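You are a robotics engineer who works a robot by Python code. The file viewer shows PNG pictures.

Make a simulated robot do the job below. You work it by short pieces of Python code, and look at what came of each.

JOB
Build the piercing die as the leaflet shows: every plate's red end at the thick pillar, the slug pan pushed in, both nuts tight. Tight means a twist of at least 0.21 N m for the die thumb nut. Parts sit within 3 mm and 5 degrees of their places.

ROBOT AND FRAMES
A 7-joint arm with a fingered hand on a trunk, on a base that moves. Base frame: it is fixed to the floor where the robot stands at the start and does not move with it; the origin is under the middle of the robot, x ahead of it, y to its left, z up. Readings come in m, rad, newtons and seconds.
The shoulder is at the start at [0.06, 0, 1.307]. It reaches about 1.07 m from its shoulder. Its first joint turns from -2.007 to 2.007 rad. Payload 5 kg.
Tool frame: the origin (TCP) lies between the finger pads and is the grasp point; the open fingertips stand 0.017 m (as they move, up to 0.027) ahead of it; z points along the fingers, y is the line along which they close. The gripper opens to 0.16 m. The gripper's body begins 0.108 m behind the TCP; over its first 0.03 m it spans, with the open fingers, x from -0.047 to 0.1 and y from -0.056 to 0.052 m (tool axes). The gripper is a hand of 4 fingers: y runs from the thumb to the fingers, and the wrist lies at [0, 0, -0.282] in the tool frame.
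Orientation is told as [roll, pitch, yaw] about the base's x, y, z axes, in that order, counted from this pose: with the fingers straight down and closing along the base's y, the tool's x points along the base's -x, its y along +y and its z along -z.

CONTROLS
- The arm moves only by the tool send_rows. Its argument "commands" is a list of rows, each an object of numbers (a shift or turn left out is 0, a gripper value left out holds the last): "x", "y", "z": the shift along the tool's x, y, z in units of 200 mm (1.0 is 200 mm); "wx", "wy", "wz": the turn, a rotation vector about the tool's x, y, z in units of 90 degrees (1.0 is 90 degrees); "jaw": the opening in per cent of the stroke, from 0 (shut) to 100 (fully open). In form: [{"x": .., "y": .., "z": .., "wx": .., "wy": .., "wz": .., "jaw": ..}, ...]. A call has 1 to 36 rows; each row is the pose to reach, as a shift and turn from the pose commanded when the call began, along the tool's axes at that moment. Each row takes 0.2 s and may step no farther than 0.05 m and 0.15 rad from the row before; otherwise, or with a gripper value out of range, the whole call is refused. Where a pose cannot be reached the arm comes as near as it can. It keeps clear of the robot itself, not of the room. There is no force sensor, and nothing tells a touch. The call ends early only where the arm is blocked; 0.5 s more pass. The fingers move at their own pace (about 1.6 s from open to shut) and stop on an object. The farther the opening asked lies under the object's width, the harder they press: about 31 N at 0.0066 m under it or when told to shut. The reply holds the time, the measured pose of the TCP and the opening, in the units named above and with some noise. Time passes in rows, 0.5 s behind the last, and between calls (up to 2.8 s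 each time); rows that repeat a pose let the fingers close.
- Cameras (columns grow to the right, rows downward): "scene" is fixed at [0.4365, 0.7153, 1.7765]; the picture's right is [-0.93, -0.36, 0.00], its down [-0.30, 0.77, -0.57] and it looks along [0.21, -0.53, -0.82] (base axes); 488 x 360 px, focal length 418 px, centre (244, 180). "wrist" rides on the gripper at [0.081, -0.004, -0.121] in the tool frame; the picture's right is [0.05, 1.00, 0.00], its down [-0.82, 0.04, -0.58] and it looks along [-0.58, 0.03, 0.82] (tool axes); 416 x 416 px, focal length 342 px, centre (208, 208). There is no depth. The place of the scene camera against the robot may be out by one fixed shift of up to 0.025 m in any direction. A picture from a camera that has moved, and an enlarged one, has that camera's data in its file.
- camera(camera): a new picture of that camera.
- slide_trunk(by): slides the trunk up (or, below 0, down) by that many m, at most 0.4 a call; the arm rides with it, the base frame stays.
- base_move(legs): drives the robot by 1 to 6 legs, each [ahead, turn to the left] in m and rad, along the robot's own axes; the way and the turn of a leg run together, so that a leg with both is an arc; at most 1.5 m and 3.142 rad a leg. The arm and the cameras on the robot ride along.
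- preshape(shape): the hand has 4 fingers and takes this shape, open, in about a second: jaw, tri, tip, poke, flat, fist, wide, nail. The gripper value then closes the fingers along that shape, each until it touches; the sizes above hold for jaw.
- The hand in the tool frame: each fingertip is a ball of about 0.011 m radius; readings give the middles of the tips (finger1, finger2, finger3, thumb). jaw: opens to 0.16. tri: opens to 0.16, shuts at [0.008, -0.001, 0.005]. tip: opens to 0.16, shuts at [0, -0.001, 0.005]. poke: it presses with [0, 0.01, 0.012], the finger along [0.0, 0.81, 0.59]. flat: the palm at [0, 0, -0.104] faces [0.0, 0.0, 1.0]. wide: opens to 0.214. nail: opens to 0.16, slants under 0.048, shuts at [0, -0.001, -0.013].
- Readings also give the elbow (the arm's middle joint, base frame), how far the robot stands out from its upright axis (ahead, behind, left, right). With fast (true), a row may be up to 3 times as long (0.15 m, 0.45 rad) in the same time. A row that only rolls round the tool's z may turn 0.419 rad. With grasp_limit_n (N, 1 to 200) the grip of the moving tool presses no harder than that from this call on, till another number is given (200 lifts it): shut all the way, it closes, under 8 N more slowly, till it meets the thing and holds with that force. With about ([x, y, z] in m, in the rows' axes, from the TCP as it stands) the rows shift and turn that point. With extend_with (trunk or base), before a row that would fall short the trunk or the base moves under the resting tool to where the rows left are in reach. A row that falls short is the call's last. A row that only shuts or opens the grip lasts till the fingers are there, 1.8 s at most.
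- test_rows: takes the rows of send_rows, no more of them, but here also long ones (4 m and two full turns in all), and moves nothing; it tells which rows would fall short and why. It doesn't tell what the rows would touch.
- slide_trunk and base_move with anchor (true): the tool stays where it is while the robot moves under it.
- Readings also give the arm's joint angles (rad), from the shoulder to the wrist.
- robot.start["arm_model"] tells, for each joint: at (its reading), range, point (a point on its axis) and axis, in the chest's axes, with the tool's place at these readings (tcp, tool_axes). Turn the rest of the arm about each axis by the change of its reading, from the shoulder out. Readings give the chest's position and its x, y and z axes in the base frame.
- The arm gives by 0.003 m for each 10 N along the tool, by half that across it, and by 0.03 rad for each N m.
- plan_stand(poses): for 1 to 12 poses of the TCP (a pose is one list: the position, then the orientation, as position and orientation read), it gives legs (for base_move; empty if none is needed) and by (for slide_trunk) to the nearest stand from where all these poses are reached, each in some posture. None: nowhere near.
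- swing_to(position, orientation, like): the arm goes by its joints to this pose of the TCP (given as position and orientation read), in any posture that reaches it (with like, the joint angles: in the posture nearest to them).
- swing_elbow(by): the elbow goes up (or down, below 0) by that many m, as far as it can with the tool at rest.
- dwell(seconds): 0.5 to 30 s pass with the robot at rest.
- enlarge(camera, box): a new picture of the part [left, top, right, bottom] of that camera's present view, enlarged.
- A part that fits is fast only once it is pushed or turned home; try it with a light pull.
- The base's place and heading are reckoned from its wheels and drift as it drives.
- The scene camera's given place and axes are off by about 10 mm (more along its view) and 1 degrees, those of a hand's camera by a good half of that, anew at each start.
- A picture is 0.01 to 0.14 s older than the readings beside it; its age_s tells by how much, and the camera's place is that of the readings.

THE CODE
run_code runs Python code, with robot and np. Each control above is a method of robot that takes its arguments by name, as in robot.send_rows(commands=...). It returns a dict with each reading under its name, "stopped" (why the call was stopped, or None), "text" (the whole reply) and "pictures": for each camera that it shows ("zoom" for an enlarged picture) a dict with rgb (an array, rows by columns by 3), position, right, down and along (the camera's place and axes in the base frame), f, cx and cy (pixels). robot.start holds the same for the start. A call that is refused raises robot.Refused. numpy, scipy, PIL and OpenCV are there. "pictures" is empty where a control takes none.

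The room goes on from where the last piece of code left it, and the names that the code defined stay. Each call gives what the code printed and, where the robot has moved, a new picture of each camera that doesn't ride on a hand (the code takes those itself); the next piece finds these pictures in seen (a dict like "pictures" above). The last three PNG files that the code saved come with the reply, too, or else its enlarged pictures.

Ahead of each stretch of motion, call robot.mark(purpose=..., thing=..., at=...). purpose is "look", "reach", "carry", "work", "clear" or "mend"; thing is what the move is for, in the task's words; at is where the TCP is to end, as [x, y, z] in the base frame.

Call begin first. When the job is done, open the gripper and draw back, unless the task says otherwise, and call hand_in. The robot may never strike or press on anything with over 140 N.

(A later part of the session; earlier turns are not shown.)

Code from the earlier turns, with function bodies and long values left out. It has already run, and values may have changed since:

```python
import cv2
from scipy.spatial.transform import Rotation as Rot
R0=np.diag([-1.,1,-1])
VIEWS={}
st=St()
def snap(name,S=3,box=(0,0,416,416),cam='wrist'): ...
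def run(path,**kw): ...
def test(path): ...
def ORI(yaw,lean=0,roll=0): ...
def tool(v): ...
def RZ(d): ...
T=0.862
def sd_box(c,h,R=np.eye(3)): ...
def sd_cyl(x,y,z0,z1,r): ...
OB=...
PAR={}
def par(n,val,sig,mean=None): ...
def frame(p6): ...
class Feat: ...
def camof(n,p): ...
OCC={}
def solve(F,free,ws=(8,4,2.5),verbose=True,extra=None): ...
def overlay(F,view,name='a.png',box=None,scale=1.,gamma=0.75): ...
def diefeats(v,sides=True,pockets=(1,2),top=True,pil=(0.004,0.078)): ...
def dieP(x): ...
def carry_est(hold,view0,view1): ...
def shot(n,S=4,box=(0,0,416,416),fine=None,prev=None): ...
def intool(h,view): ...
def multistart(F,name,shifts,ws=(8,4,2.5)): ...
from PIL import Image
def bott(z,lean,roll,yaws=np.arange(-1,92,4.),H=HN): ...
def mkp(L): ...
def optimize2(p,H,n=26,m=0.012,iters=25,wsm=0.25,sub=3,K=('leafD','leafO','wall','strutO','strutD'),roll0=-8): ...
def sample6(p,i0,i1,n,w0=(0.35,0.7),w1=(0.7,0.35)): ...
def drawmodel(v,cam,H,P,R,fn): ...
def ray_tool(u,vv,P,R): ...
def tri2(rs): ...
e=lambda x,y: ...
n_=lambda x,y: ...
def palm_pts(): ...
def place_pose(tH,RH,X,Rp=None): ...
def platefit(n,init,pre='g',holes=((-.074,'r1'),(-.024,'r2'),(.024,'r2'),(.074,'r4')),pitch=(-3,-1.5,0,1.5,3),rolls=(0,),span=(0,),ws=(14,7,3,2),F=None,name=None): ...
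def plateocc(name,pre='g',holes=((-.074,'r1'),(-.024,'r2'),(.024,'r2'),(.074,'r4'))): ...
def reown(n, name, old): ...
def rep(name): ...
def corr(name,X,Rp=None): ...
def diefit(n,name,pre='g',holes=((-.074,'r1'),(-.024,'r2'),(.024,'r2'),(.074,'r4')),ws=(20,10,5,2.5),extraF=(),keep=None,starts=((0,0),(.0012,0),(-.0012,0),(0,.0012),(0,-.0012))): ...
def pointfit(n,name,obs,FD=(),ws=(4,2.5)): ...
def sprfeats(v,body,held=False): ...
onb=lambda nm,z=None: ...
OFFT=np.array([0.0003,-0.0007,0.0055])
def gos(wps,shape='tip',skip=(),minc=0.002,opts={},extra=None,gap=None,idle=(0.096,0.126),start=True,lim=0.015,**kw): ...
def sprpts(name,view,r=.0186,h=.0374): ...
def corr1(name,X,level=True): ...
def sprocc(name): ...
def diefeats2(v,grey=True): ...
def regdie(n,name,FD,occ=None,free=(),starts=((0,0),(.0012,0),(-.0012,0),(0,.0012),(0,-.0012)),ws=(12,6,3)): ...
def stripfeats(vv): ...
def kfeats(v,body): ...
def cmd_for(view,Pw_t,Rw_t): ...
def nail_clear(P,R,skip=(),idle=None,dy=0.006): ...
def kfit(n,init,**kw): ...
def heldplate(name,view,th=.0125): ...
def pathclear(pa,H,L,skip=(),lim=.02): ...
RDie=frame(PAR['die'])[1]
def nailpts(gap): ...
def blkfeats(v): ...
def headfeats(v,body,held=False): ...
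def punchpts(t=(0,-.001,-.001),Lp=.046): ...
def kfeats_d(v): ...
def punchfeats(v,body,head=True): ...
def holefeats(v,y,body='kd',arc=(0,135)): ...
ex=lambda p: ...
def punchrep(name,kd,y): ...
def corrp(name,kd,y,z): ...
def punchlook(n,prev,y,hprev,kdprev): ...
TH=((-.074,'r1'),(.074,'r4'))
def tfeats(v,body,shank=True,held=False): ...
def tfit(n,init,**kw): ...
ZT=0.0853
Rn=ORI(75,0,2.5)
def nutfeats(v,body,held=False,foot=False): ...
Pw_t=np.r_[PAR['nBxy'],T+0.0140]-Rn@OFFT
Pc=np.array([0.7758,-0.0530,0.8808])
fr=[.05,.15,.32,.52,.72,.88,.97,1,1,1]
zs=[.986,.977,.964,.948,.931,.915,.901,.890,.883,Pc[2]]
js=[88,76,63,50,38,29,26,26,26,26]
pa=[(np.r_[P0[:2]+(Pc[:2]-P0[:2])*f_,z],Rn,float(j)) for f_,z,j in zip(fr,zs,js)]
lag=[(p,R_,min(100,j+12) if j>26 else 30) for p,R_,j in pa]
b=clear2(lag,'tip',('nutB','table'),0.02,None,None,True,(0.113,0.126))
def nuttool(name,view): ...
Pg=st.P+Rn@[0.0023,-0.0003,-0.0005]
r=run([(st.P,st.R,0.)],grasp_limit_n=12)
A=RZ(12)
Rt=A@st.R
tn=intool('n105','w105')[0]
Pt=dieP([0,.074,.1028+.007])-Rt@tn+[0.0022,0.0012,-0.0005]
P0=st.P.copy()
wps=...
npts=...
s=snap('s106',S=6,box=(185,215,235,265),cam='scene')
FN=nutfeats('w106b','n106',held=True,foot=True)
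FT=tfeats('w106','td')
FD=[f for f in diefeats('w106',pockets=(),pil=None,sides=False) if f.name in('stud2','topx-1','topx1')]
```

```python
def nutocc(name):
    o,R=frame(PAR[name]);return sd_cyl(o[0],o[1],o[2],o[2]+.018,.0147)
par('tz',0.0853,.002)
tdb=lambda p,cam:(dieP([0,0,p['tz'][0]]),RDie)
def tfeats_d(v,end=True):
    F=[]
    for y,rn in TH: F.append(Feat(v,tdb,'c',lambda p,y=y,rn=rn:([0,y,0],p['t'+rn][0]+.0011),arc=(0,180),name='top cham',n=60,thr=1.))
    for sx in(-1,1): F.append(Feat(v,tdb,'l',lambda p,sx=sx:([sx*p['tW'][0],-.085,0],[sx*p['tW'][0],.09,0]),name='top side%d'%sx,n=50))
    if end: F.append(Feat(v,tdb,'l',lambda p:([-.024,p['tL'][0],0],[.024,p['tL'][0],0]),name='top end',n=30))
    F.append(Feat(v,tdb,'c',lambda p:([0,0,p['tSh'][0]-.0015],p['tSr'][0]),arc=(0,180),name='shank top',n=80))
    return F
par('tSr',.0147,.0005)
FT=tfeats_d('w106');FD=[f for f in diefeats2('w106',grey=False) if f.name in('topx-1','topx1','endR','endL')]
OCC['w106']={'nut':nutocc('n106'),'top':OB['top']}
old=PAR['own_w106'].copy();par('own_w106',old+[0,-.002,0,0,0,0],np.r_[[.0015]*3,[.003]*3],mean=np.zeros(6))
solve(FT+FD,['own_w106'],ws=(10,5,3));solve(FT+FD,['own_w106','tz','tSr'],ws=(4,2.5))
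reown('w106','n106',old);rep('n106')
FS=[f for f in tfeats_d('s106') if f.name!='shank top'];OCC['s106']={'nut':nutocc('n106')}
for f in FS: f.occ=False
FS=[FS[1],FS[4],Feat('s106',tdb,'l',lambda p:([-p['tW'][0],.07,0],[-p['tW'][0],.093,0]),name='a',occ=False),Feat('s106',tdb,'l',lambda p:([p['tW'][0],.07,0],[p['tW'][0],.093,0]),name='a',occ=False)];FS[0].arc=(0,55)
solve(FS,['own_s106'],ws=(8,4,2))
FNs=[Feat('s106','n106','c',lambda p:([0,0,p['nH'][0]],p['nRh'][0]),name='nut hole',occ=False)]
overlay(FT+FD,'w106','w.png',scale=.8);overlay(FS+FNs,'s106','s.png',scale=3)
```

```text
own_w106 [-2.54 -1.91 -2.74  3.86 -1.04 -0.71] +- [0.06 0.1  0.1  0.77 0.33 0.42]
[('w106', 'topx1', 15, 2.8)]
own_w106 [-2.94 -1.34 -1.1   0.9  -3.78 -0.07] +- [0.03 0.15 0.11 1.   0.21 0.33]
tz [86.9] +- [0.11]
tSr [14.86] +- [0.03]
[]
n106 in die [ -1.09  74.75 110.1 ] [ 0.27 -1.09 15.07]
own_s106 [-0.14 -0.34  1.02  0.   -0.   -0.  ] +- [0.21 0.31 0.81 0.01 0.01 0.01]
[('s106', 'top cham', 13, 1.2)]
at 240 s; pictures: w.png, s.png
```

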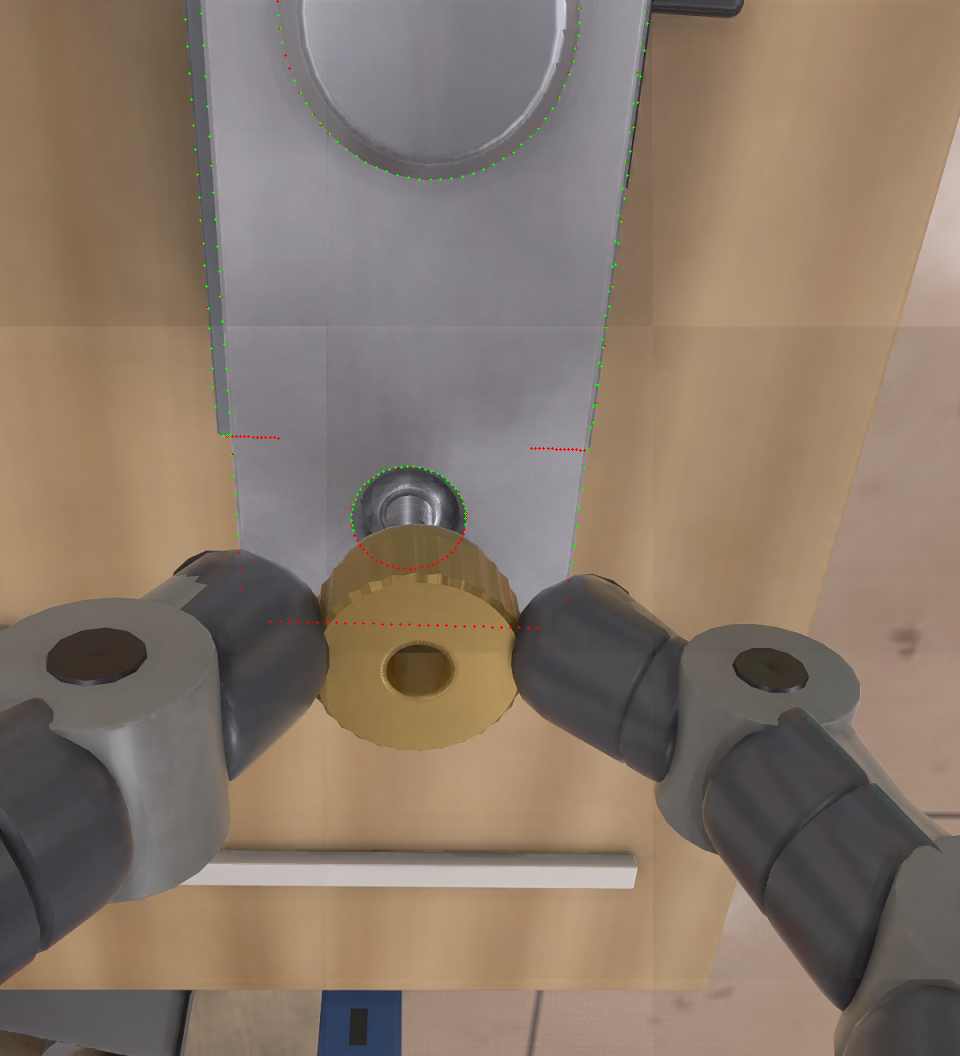

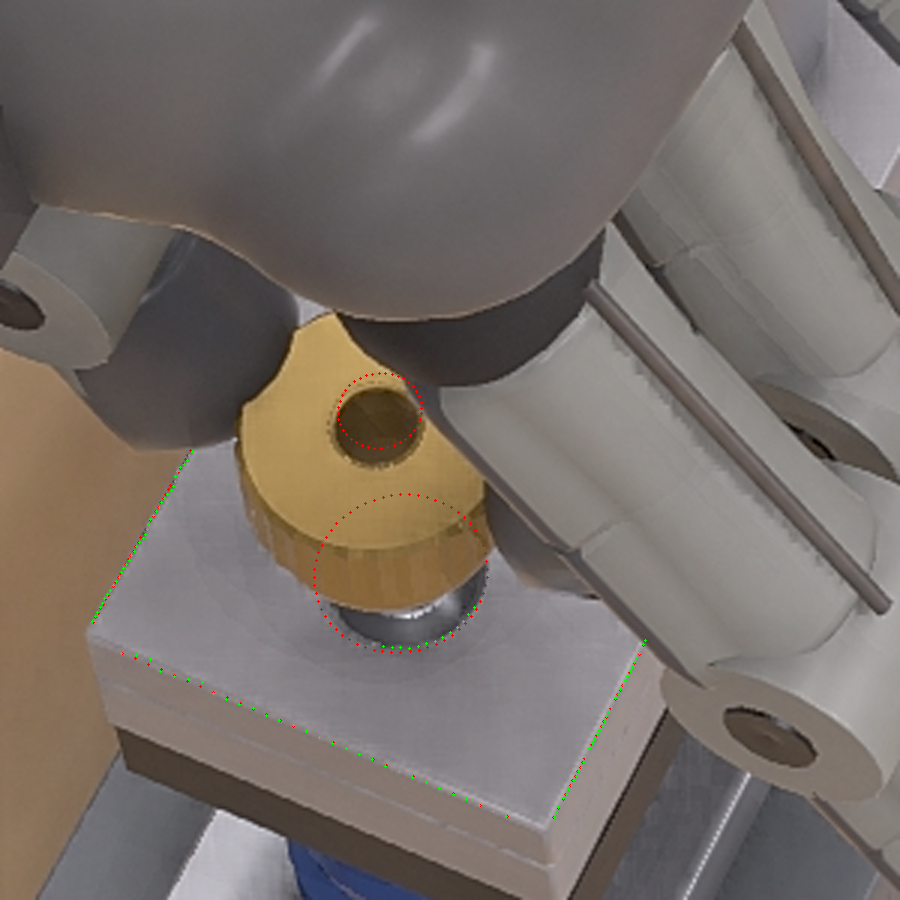

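```python
VIEWS['s103']['shot']='s103';par('own_s103',PAR['own_s94'].copy(),np.r_[[.002]*3,[1e-5]*3]);OCC['s103']={'shank':OB['shank']}
par('txy',[0,0],.0004)
tdb=lambda p,cam:(dieP([p['txy'][0],p['txy'][1],p['tz'][0]]),RDie)
F3=tfeats_d('s103')+[f for f in diefeats('s103',pockets=(),pil=None,sides=False,top=False)]
for f in F3:
    if f.name.startswith('stud'): f.occ=False;f.pol=0
F3+=[Feat('s103','die','l',lambda p:([-p['W'][0],-.08,0],[-p['W'][0],.095,0]),name='a',occ=False),Feat('s103','die','l',lambda p:([-.043,p['L'][0],0],[.043,p['L'][0],0]),name='a',occ=False),Feat('s103','die','l',lambda p:([-.043,p['L'][0],-p['H'][0]],[.043,p['L'][0],-p['H'][0]]),name='a',occ=False)]
F3[5].arc=(100,180)
solve(F3,['own_s103'],ws=(6,3));solve(F3,['own_s103','tz','txy'],ws=(3,2))
overlay(F3,'s103','s.png',scale=1.8)
```

```text
own_s103 [-0.11  0.19  0.63  0.   -0.   -0.  ] +- [0.08 0.12 0.28 0.01 0.01 0.01]
[('s103', 'top end', 30, 1.5)]
own_s103 [ 0.15 -0.1  -0.4   0.   -0.   -0.  ] +- [0.08 0.11 0.28 0.01 0.01 0.01]
tz [86.8] +- [0.4]
txy [0.03 0.4 ] +- [0.12 0.18]
[]
at 240 s; pictures: s.png
```

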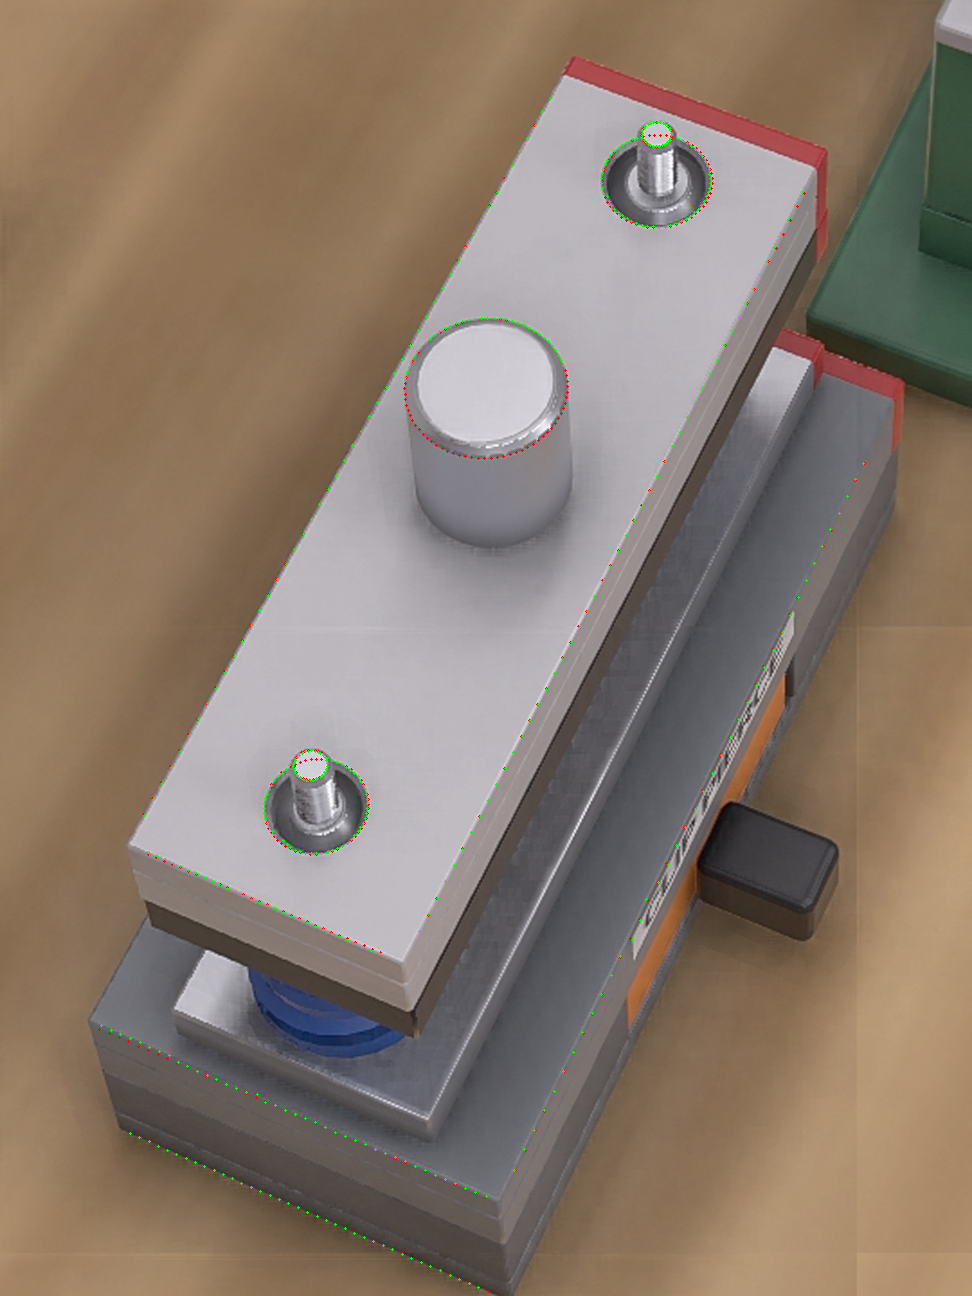

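```python
ZT=0.0868;PAR['own_s106']=PAR['own_s103'].copy()
FT=tfeats_d('w106');old=PAR['own_w106'].copy();solve(FT+FD,['own_w106'],ws=(4,2.5));reown('w106','n106',old)
par('nRt',.0137,.0005)
def nutfeats2(v,body,kind):
    C=lambda z,r,arc,nm,n=80:Feat(v,body,'c',lambda p:([0,0,z(p)],p[r][0]),arc=arc,name=nm,n=n,occ=False,thr=1.)
    H=lambda p:p['nH'][0]
    if kind=='w': return [C(H,'nRh',None,'nut hole',40),C(H,'nRt',[(0,45),(135,180)],'nut rim'),C(lambda p:0,'nRb',(0,45),'nut foot')]
    return [C(H,'nRh',None,'nut hole',40),C(H,'nRt',(0,60),'nut rim')]
FN=nutfeats2('w106b','n106','w');FNs=nutfeats2('s106','n106','s')
OCC['w106']={};par('n106',PAR['n106'],[.004,.004,.004,.02,.02,1e-4]);par('nRh',PAR['nRh'],.0004)
solve(FN,['n106','nRt'],ws=(6,3));solve(FN+FNs,['n106','nRt','nRh','nRb'],ws=(8,5,3,2));rep('n106');nuttool('n106','w106')
overlay(FN+tfeats_d('w106b'),'w106b','a.png',scale=1.3);overlay(tfeats_d('s106')+FNs,'s106','s.png',scale=3)
```

```text
own_w106 [-2.84 -0.94 -1.16  0.8  -3.44 -0.18] +- [0.03 0.08 0.07 0.62 0.21 0.32]
[]
n106 [ 647.28  388.   1026.33   -1.99  -19.42  209.99] +- [0.05 0.1  0.2  3.24 2.86 0.1 ]
nRt [13.87] +- [0.05]
[]
n106 [ 647.28  388.98 1025.04    0.59  -18.86  209.99] +- [0.04 0.09 0.05 3.87 2.07 0.1 ]
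nRt [14.] +- [0.03]
nRh [4.39] +- [0.01]
nRb [12.8] +- [0.05]
[]
n106 in die [ -1.08  76.43 108.09] [-0.07 -1.07 15.07]
nut grip point in tool [-1.55 -1.73  7.34] axis [-0.001  0.057 -0.998]
at 240 s; pictures: a.png, s.png
```

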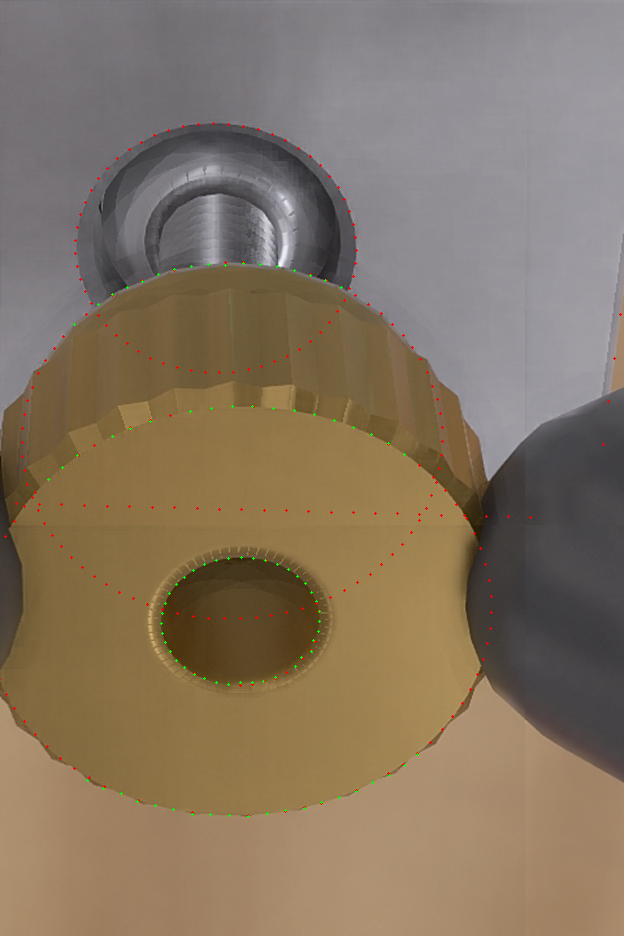

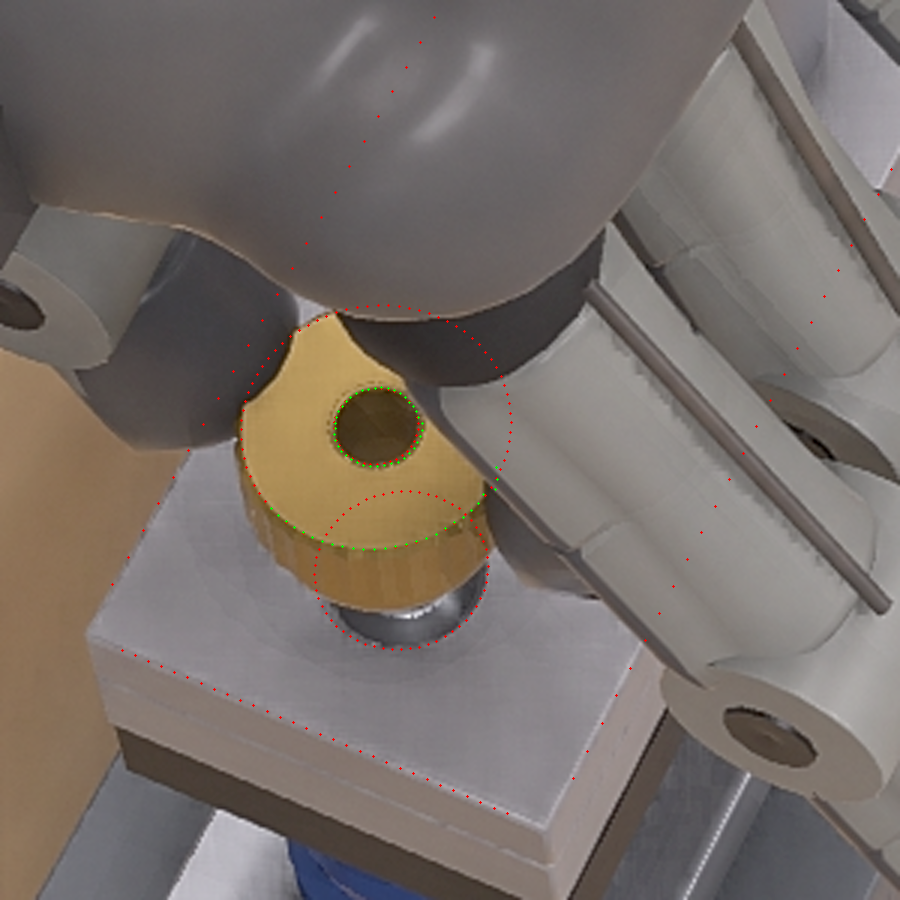

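```python
zs=[0.106,0.104,0.102,0.100,0.0985,0.098]
pa=[(*corr1('n106',[0,.074,z]),0.) for z in zs]
robot.mark(purpose='carry',thing='first thumb nut',at=pa[-1][0].tolist())
run(pa);print(st.r['fingertips'])
def nutlook(n,prev,nprev,y=.074,scene=True,init=None):
    v=shot(n,S=4,prev=prev,box=(60,0,360,330));
    par('n'+n,carry_est(nprev,prev,n) if init is None else init,[.004,.004,.004,.03,.03,1e-4]);OCC[n]={}
    FN=nutfeats2(n,'n'+n,'w');multistart(FN,'n'+n,[[0,0,z] for z in(-.001,0,.0015,.003,.005)],ws=(12,6,3,2))
    FT=tfeats_d(n);FD=[f for f in diefeats2(n,grey=False) if f.name in('topx-1','topx1')]
    regdie(n,'n'+n,FT+FD,{'nut':nutocc('n'+n),'top':OB['top']});nuttool('n'+n,n)
    overlay(FN+FT+FD,n,'w.png',scale=.8)
    s=snap('s'+n,S=6,box=(185,215,235,265) if y>0 else (215,165,265,215),cam='scene');s['shot']='s'+n;par('own_s'+n,PAR['own_s103'].copy(),1e-5);OCC['s'+n]={}
    overlay(nutfeats2('s'+n,'n'+n,'s'),'s'+n,'s.png',scale=2.5)
nutlook('w107','w106','n106')
```

```text
t 242.0 stop None pos [0.6498, 0.3845, 1.0349] err mm [-0.  -1.2 -0.1] rot err [-0.001 -0.002 -0.   ] gap 0.025 q [-0.021, 1.005, 1.051, 1.752, -1.288, 1.227, -1.998] chest [0.2004, -0.0003, 1.3074]
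[[0.0297, 0.1, 0.0034], [-0.0001, 0.0224, 0.006], [-0.0301, 0.105, 0.0005], [0.0002, -0.0251, 0.0043]]
own_w107 [-4.34 -0.96 -0.63 -1.05 -4.29  0.85] +- [0.05 0.2  0.09 1.77 0.33 0.44]
[]
inliers 93
nw107 in die [ 0.19 73.86 97.81] [ 2.05 -0.75 15.1 ]
nut grip point in tool [-1.7  -1.73  7.17] axis [ 0.041  0.059 -0.997]
at 242 s; pictures: scene, w.png, s.png
```

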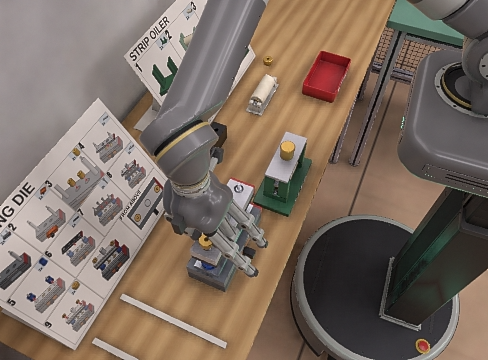

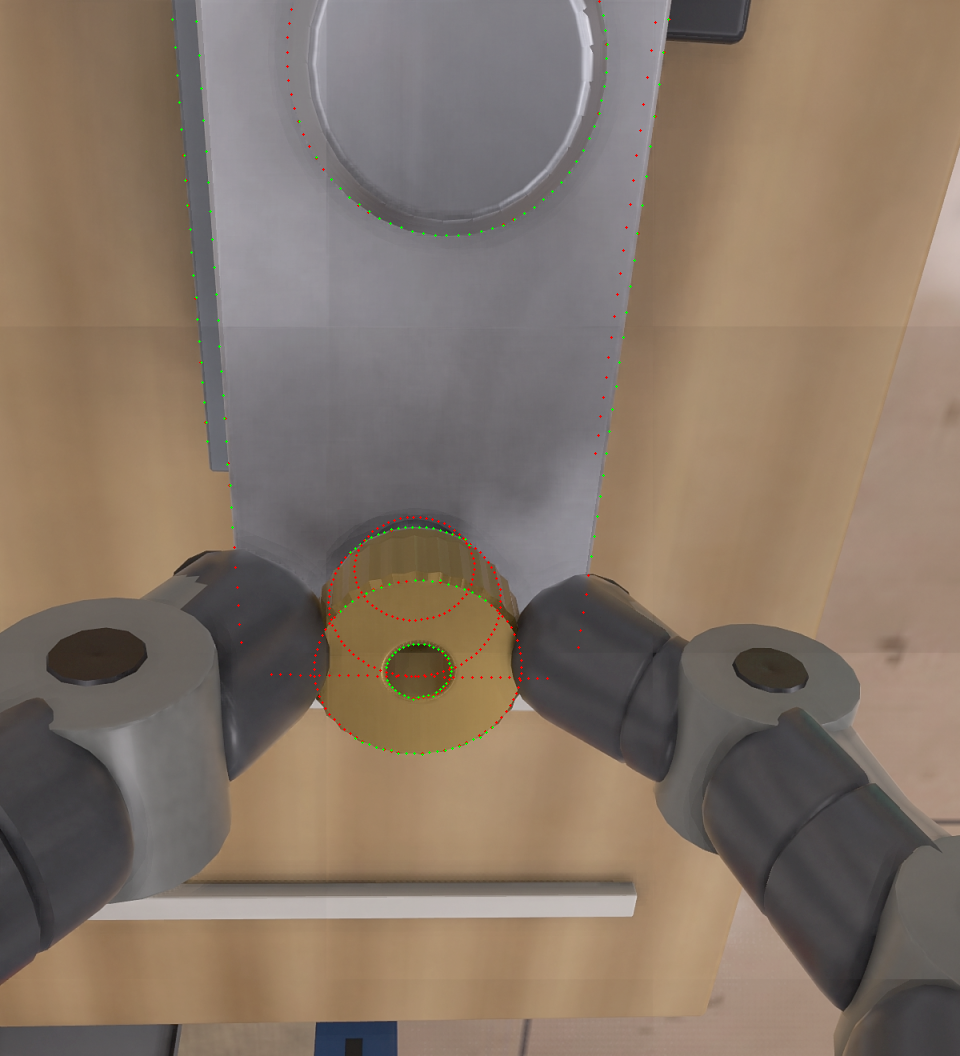

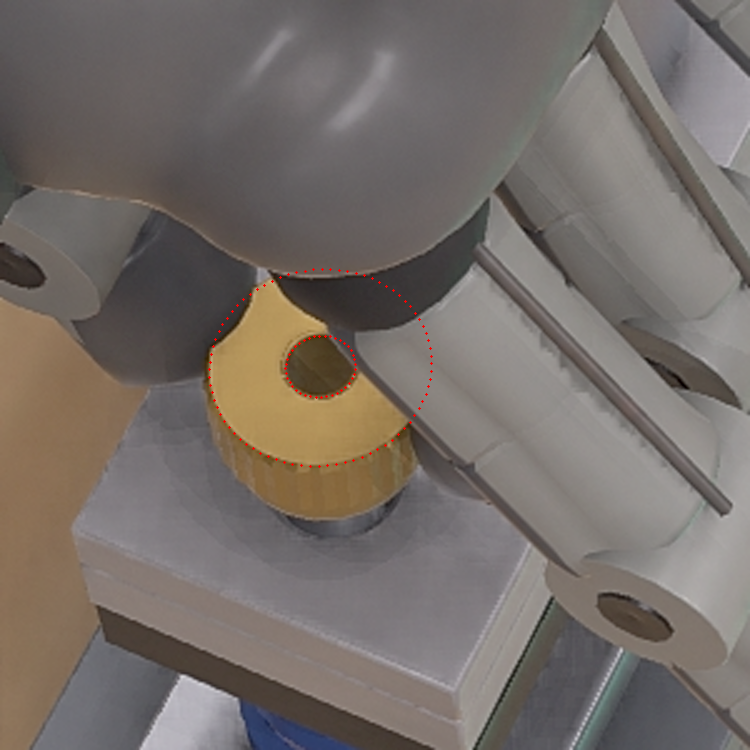

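```python
P0=st.P.copy()
pa=[(P0-[0,0,d],st.R,0.) for d in(0.0015,0.003,0.0045,0.005)]
run(pa);print(st.r['fingertips'])
nutlook('w108','w107','nw107')
```

```text
t 243.0 stop None pos [0.6495, 0.3832, 1.0309] err mm [-0.3 -2.5  0.9] rot err [-0.001 -0.002 -0.   ] gap 0.025 q [-0.024, 1.011, 1.045, 1.756, -1.292, 1.218, -1.991] chest [0.2004, -0.0003, 1.3074]
[[0.0297, 0.1, 0.0034], [-0.0001, 0.0224, 0.006], [-0.0301, 0.105, 0.0005], [0.0002, -0.0251, 0.0043]]
own_w108 [-3.16  0.19  0.15  0.07 -3.82  0.37] +- [0.04 0.19 0.09 1.74 0.31 0.43]
[]
inliers 91
nw108 in die [-0.06 74.25 93.45] [ 3.68 -1.23 15.09]
nut grip point in tool [-1.95 -1.7   7.1 ] axis [ 0.069  0.059 -0.996]
at 243 s; pictures: scene, w.png, s.png
```

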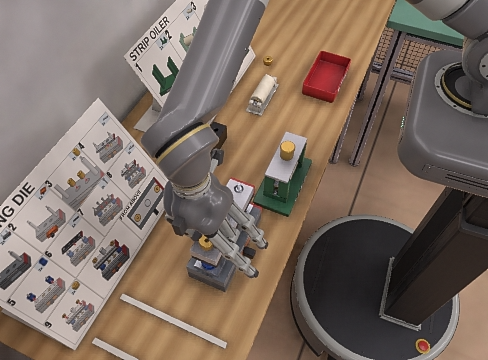

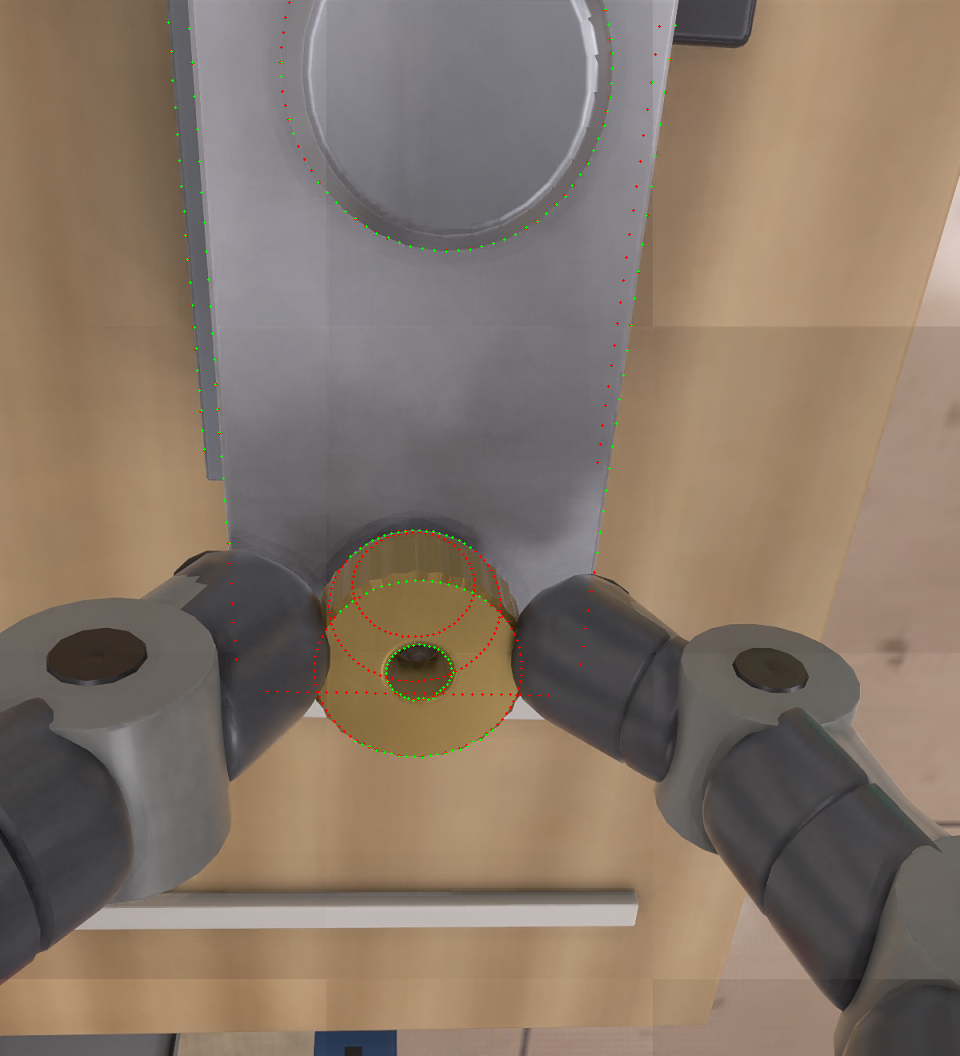

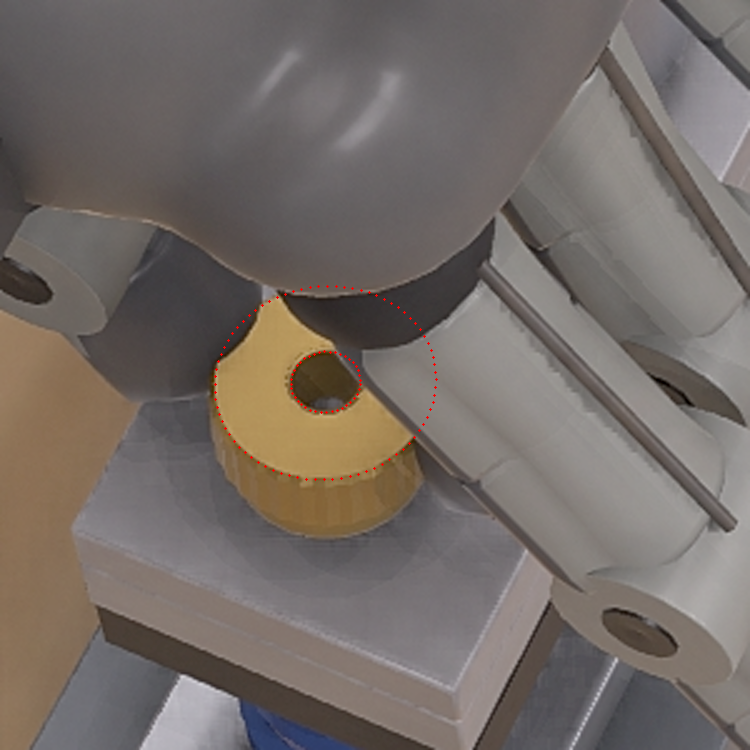

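```python
P0=st.P.copy()+[0.0003,0.0011,0]
pa=[(P0-[0,0,d],st.R,0.) for d in(0.0008,0.002,0.003,0.0035)]
run(pa);print(st.r['fingertips'])
nutlook('w109','w108','nw108')
```

```text
t 243.9 stop None pos [0.6493, 0.3859, 1.028] err mm [-0.8 -0.9  1.5] rot err [-0.001 -0.002 -0.   ] gap 0.0256 q [-0.03, 1.014, 1.04, 1.751, -1.293, 1.215, -1.99] chest [0.2002, -0.0005, 1.3075]
[[0.0304, 0.098, 0.003], [-0.0001, 0.0224, 0.006], [-0.0301, 0.105, 0.0005], [0.0002, -0.0251, 0.0043]]
own_w109 [-4.38 -1.11 -0.07  1.58 -2.92  0.51] +- [0.04 0.19 0.08 1.77 0.31 0.46]
[]
inliers 86
nw109 in die [-0.14 74.37 91.52] [ 0.32 -0.17 15.1 ]
nut grip point in tool [-1.65 -1.68  6.79] axis [ 0.007  0.056 -0.998]
at 244 s; pictures: scene, w.png, s.png
```

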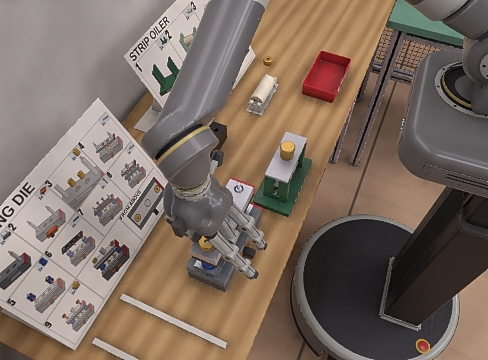

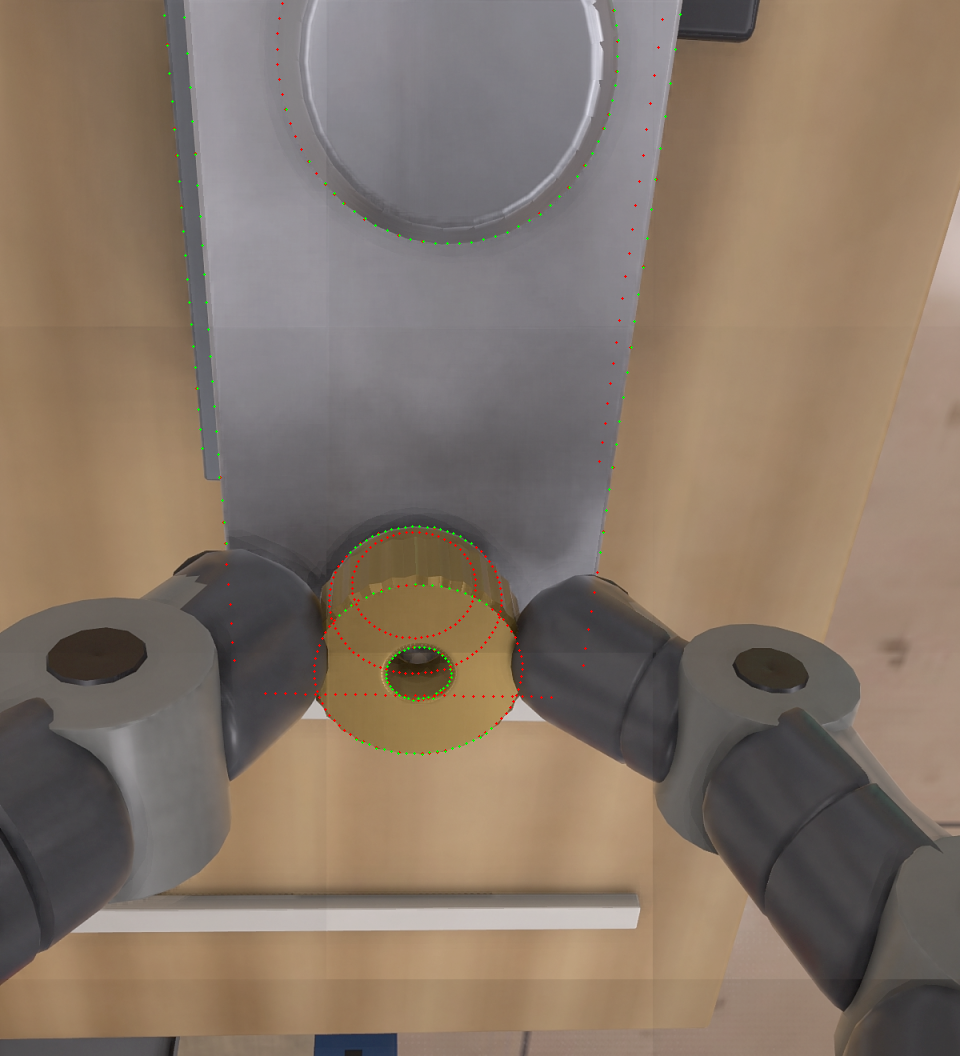

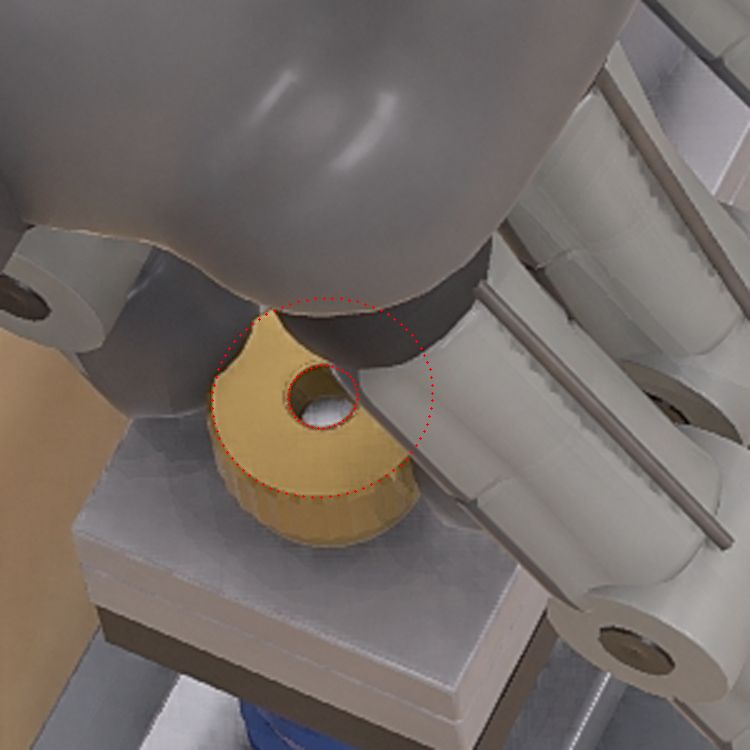

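```python
OB['top']=sd_box(dieP([0,0,ZT-.011]),[.0278,.0946,.0115],RDie);c=dieP([0,0,ZT]);OB['shank']=sd_cyl(c[0],c[1],c[2],c[2]+.0355,.015)
def turnpath(C,ang,dz=0.,jaw=0.,step=0.3,P=None,R=None):
    P=st.P if P is None else P;R=st.R if R is None else R
    n=int(np.ceil(abs(np.radians(ang))/step+1.1));wt=np.ones(n);wt[0]=.45;wt[-1]=.45;ss=np.cumsum(wt)/wt.sum()
    return [(C+RZ(ang*s)@(P-C)+[0,0,dz*s],RZ(ang*s)@R,jaw) for s in ss]
def yawof(R): return Rot.from_matrix(R@R0.T).as_euler('xyz',degrees=True)[2]
C=st.P+st.R@np.array([-0.001,-0.0012,0.0065])
pa=turnpath(C,-232,dz=-0.0009,step=0.28)
Ptrue=tool(camof('w109',PAR))[0];d=Ptrue-st.P
b=clear2([(p+d,R_,j) for p,R_,j in pa],'tip',('stud2','pil2','nutB'),0.012,None,.0256,False,(0.096,0.105));print(b,len(pa));test(pa)
assert min(x[0] for k,x in b.items())>0.002
robot.mark(purpose='work',thing='first thumb nut',at=pa[-1][0].tolist())
run(pa,fast=True);print(st.r['fingertips'])
v=shot('w110',S=4,prev='w109',box=(0,0,416,416))
par('nw110',carry_est('nw109','w109','w110'),[.004,.004,.004,.03,.03,1e-4]);OCC['w110']={}
FN=nutfeats2('w110','nw110','w');multistart(FN,'nw110',[[0,0,z] for z in(-.001,0,.0015)],ws=(12,6,3,2));nuttool('nw110','w110');rep('nw110')
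overlay(FN+tfeats_d('w110'),'w110','w.png',scale=.6)
a=VIEWS['w109']['rgb'][640:960,380:680];b_=VIEWS['w110']['rgb'][640:960,620:920]
Image.fromarray(cv2.resize(np.concatenate([a,b_],1),None,fx=2.2,fy=2.2,interpolation=cv2.INTER_CUBIC)).save('a.png')
```

```text
{'top': (0.0044, 'th', 14.5), 'shank': (0.0065, 'f3', 15)} 16
would fall short: row 13, 14, 15, 16 (row 13: joint 7 at its end (1 is at the shoulder); short by 0.001 m and 1.833 rad; another posture of the arm reaches the last pose; with extend_with the robot looks for a place from which the rows are in reach)
fingertips at the last pose, as now bent (base frame): [[0.733, 0.323, 1.029], [0.665, 0.368, 1.022], [0.688, 0.283, 1.032], [0.638, 0.407, 1.021]]
t 247.6 stop None pos [0.652, 0.3886, 1.0277] err mm [-0.2  1.   2.1] rot err [-0.001  0.003 -0.003] gap 0.026 q [-0.41, 0.745, 0.525, 1.773, -0.833, 0.929, 1.969] chest [0.2002, 0.0, 1.307]
[[0.0294, 0.0954, 0.004], [-0.0003, 0.0208, 0.005], [-0.0299, 0.1057, -0.0001], [0.0003, -0.0261, 0.0046]]
nut grip point in tool [-1.42 -2.69  6.6 ] axis [ 0.005  0.058 -0.998]
nw110 in die [-3.35 74.65 91.08] [  0.04   0.05 142.79]
at 248 s; pictures: scene, w.png, a.png
```

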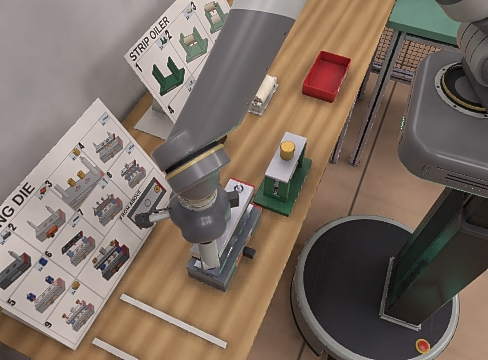

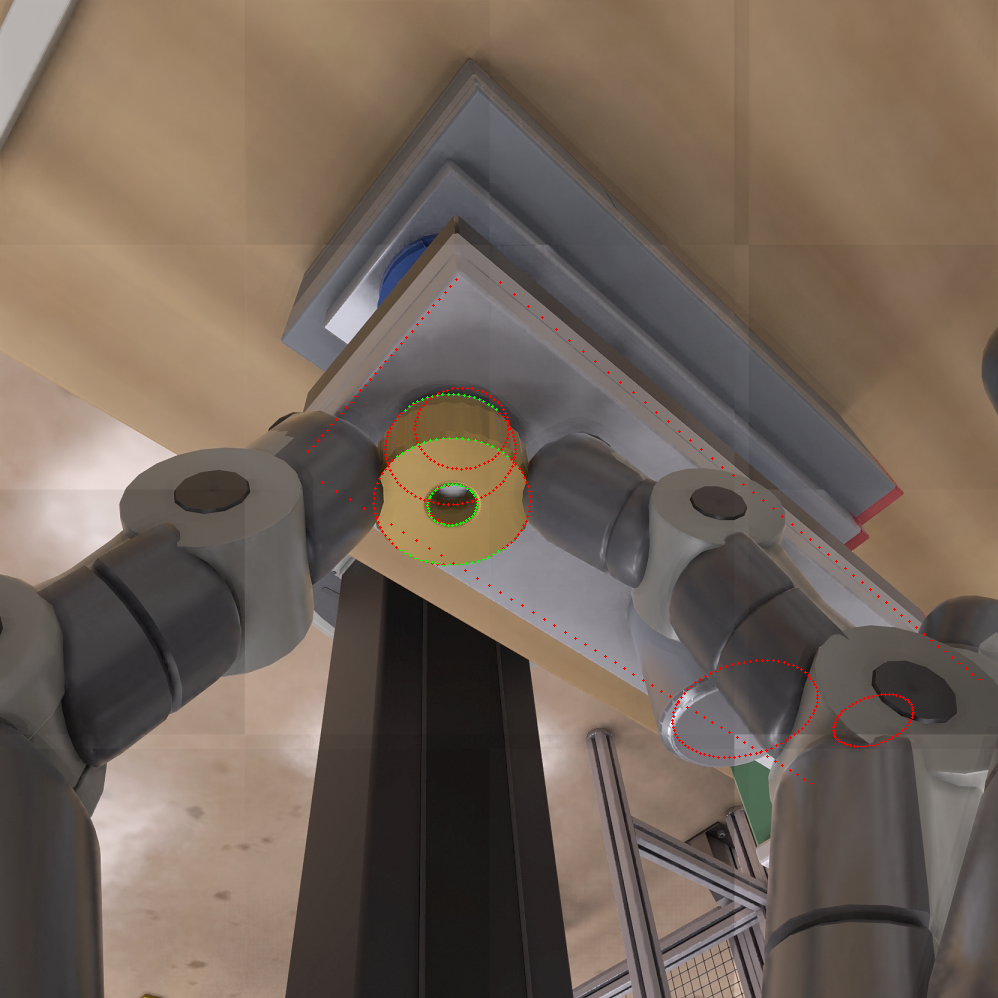

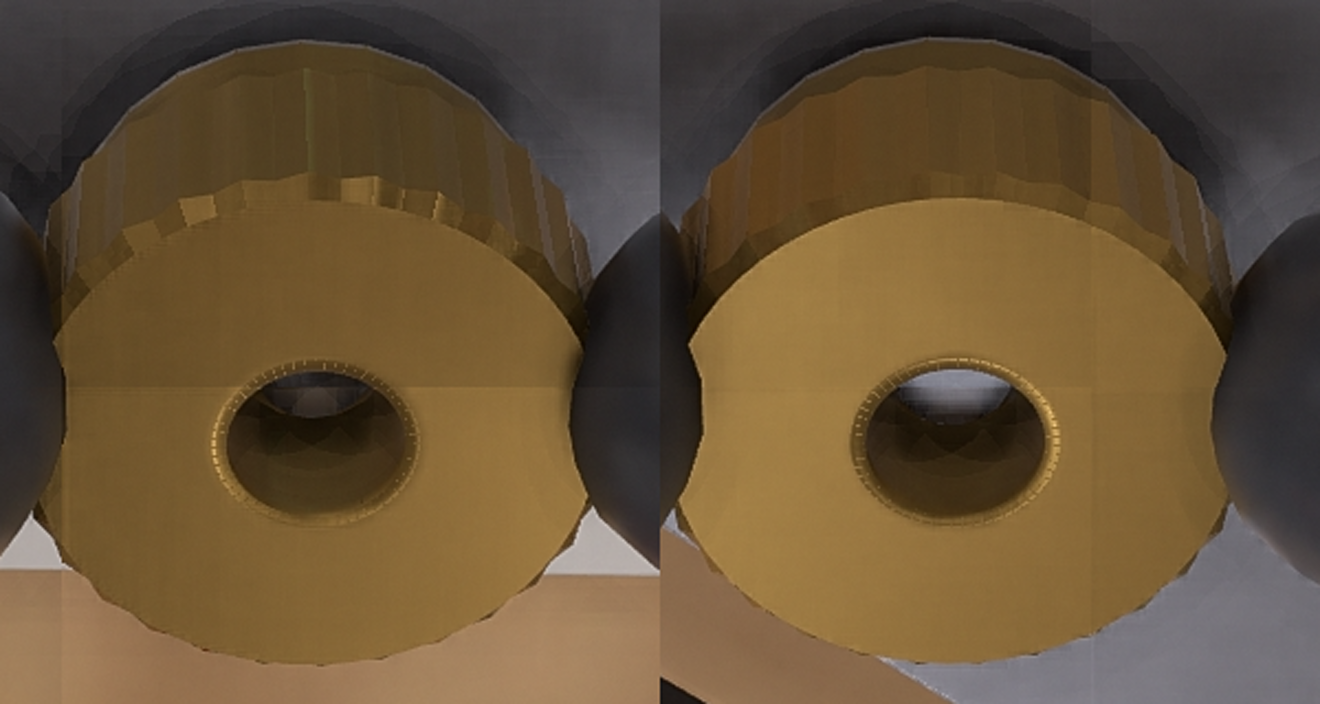

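```python
Image.new('RGB',(8,8)).save('z.png')
A_=[];b_=[]
for n in('w109','w110'):
    v=VIEWS[n];Pm=np.array(v['r']['position']);Rm=v['Rc'];t_,R_=intool('n'+n,n);c_=t_+R_@[0,0,.0135]
    A_.append(np.c_[np.eye(2),-Rm[:2,:2]]);b_.append((Pm+Rm@c_)[:2]);print(n,(Pm+Rm@c_).round(4),(v['Pc']+Rm@c_).round(4))
x=np.linalg.solve(np.vstack(A_),np.concatenate(b_));print('axis (readings)',x[:2].round(4),'cal',(x[2:]*1000).round(2))
S2=dieP([0,.074,0])
for yw in(150,145,140,135,130,-135,-140,-145,-150,-155):
    print(yw,clear2([(np.r_[S2[:2],0.917+0.1055],ORI(yw),17)],'tip',('stud2','pil2','top'),0.03,None,.025,False,(0.094,)))
for yw in(180,170,160):
    for idl in(0.11,0.118,0.124): print(yw,idl,clear2([(np.r_[S2[:2],0.917+0.1055],ORI(yw),17)],'tip',('stud2','pil2','top'),0.03,None,.038,False,(idl,)))
```

```text
w109 [0.6506 0.3875 1.0211] [0.6515 0.3883 1.0196]
w110 [0.6495 0.3897 1.0209] [0.6498 0.3887 1.0189]
axis (readings) [0.6496 0.3883] cal [-0.78  1.13]
150 {'black': (0.0247, 'f1', 0), 'shank': (-0.0092, 'f1', 1), 'pu1': (0.014, 'f1', 1), 'pu2': (0.0232, 'f2', 1)}
145 {'black': (0.0247, 'f1', 0), 'shank': (-0.0062, 'f1k', 0), 'pu1': (0.0177, 'f1', 0), 'pu2': (0.0242, 'f2', 1)}
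140 {'black': (0.025, 'f1', 1), 'shank': (-0.0014, 'f1k', 0), 'pu1': (0.0232, 'f1', 0), 'pu2': (0.0253, 'f2', 0)}
135 {'black': (0.0253, 'th', 0), 'shank': (0.0044, 'f1k', 0), 'pu1': (0.0297, 'f1', 1), 'pu2': (0.0266, 'f2', 0)}
130 {'black': (0.0253, 'th', 0), 'shank': (0.0106, 'f1k', 0), 'pu2': (0.028, 'f2', 1)}
-135 {'black': (0.0254, 'th', 1), 'shank': (0.012, 'f3k', 1), 'pu2': (0.0283, 'f2', 1)}
-140 {'black': (0.0254, 'th', 1), 'shank': (0.0057, 'f3k', 0), 'pu2': (0.0269, 'f2', 1)}
-145 {'black': (0.0252, 'f3', 0), 'shank': (-0.0002, 'f3k', 0), 'pu1': (0.0246, 'f3', 1), 'pu2': (0.0256, 'f2', 0)}
-150 {'black': (0.0247, 'f3', 0), 'shank': (-0.0053, 'f3k', 0), 'pu1': (0.0188, 'f3', 0), 'pu2': (0.0244, 'f2', 0)}
-155 {'black': (0.0247, 'f3', 0), 'shank': (-0.0089, 'f3', 1), 'pu1': (0.0146, 'f3', 1), 'pu2': (0.0234, 'f2', 1)}
180 0.11 {'stud1': (0.0291, 'f3', 1), 'black': (0.0255, 'f2', 0), 'shank': (0.0018, 'f2', 0), 'pu1': (0.0276, 'f3', 0), 'pu2': (0.017, 'f2', 1)}
180 0.118 {'pil1': (0.0295, 'f3', 0), 'stud1': (0.0241, 'f3', 0), 'black': (0.0255, 'f2', 0), 'shank': (0.0018, 'f2', 0), 'pu2': (0.017, 'f2', 1)}
180 0.124 {'stud1': (0.0222, 'f3', 0), 'black': (0.0255, 'f2', 0), 'shank': (0.0018, 'f2', 0), 'pu2': (0.017, 'f2', 1)}
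170 0.11 {'pil1': (0.0261, 'f1', 0), 'stud1': (0.0235, 'f1', 1), 'black': (0.0255, 'f2', 0), 'shank': (0.0025, 'f2', 0), 'pu1': (0.0252, 'f1', 1), 'pu2': (0.0172, 'f2', 1)}
170 0.118 {'pil1': (0.0252, 'f1', 0), 'stud1': (0.018, 'f1', 1), 'black': (0.0255, 'f2', 0), 'shank': (0.0025, 'f2', 0), 'pu2': (0.0172, 'f2', 1)}
170 0.124 {'pil1': (0.0269, 'f1', 0), 'stud1': (0.016, 'f1', 0), 'black': (0.0255, 'f2', 0), 'shank': (0.0025, 'f2', 0), 'pu2': (0.0172, 'f2', 1)}
160 0.11 {'pil1': (0.0229, 'f1', 1), 'stud1': (0.0193, 'f1', 1), 'black': (0.0256, 'f2', 1), 'shank': (0.0018, 'f1', 1), 'pu1': (0.0234, 'f1', 1), 'pu2': (0.0183, 'f2', 0)}
160 0.118 {'pil1': (0.0231, 'f1', 1), 'stud1': (0.0145, 'f1', 0), 'black': (0.0256, 'f2', 1), 'shank': (0.0046, 'f2k', 1), 'pu2': (0.0183, 'f2', 0)}
160 0.124 {'pil1': (0.0257, 'f1', 1), 'stud1': (0.0136, 'f1', 1), 'black': (0.0256, 'f2', 1), 'shank': (0.0046, 'f2k', 1), 'pu2': (0.0183, 'f2', 0)}
at 248 s; pictures: z.png
```

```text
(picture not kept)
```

```python
def sweep(y0,y1,step=24.):
    n=int(np.ceil(abs(y1-y0)/step+1.05));wt=np.ones(n);wt[0]=.5;wt[-1]=.45;ss=np.cumsum(wt)/wt.sum();return ss,y0+(y1-y0)*ss
AX2=np.array([0.6500,0.3885]);zc=1.0240
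P0=st.P.copy();R0_=st.R.copy();y0=yawof(R0_);e0=Rot.from_matrix(R0_@R0.T).as_euler('xyz',degrees=True)
pa=[(P0,R0_,23.5)]
ss,ys=sweep(y0,133)
for s,y in zip(ss,ys):
    k=min(1,s*1.6);pa.append((P0+(np.r_[AX2,zc]-P0)*k,ORI(y,-e0[1]*(1-k),e0[0]*(1-k)),23.5))
b=clear2([(p+[-.002,-.0018,0],R_,j) for p,R_,j in pa],'tip',('stud2','pil2'),0.012,None,None,False,(0.118,0.126));print(b,len(pa))
robot.mark(purpose='work',thing='first thumb nut',at=[*AX2,zc])
run(pa,fast=True);print(st.r['fingertips'])
v=shot('w111',S=4,prev='w109',box=(60,0,360,330))
par('nw111',PAR['nw109']-[0,0,.001,0,0,0],[.004,.004,.004,.01,.01,1e-4]);OCC['w111']={}
FN=nutfeats2('w111','nw111','w');multistart(FN,'nw111',[[a,b_,0] for a in(-.002,0,.002) for b_ in(-.002,0,.002)],ws=(12,6,3,2));nuttool('nw111','w111');rep('nw111')
overlay(FN+tfeats_d('w111'),'w111','w.png',scale=.8)
```

```text
{'top': (0.0018, 'th', 1.5), 'shank': (0.0053, 'th', 6.5)} 14
t 251.8 stop None pos [0.6491, 0.3887, 1.025] err mm [-0.9  0.2  1. ] rot err [0.002 0.002 0.006] gap 0.0363 q [-0.01, 1.049, 1.096, 1.791, -1.433, 1.236, -2.697] chest [0.2005, -0.0003, 1.3077]
[[0.0294, 0.1246, -0.015], [-0.0001, 0.0286, 0.0073], [-0.0297, 0.1245, -0.015], [-0.0003, -0.0327, 0.0043]]
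nut grip point in tool [ 1.49 -1.35  4.53] axis [ 0.002 -0.003 -1.   ]
nw111 in die [-1.42 74.44 91.5 ] [ 0.24  0.   15.1 ]
at 252 s; pictures: scene, w.png
```

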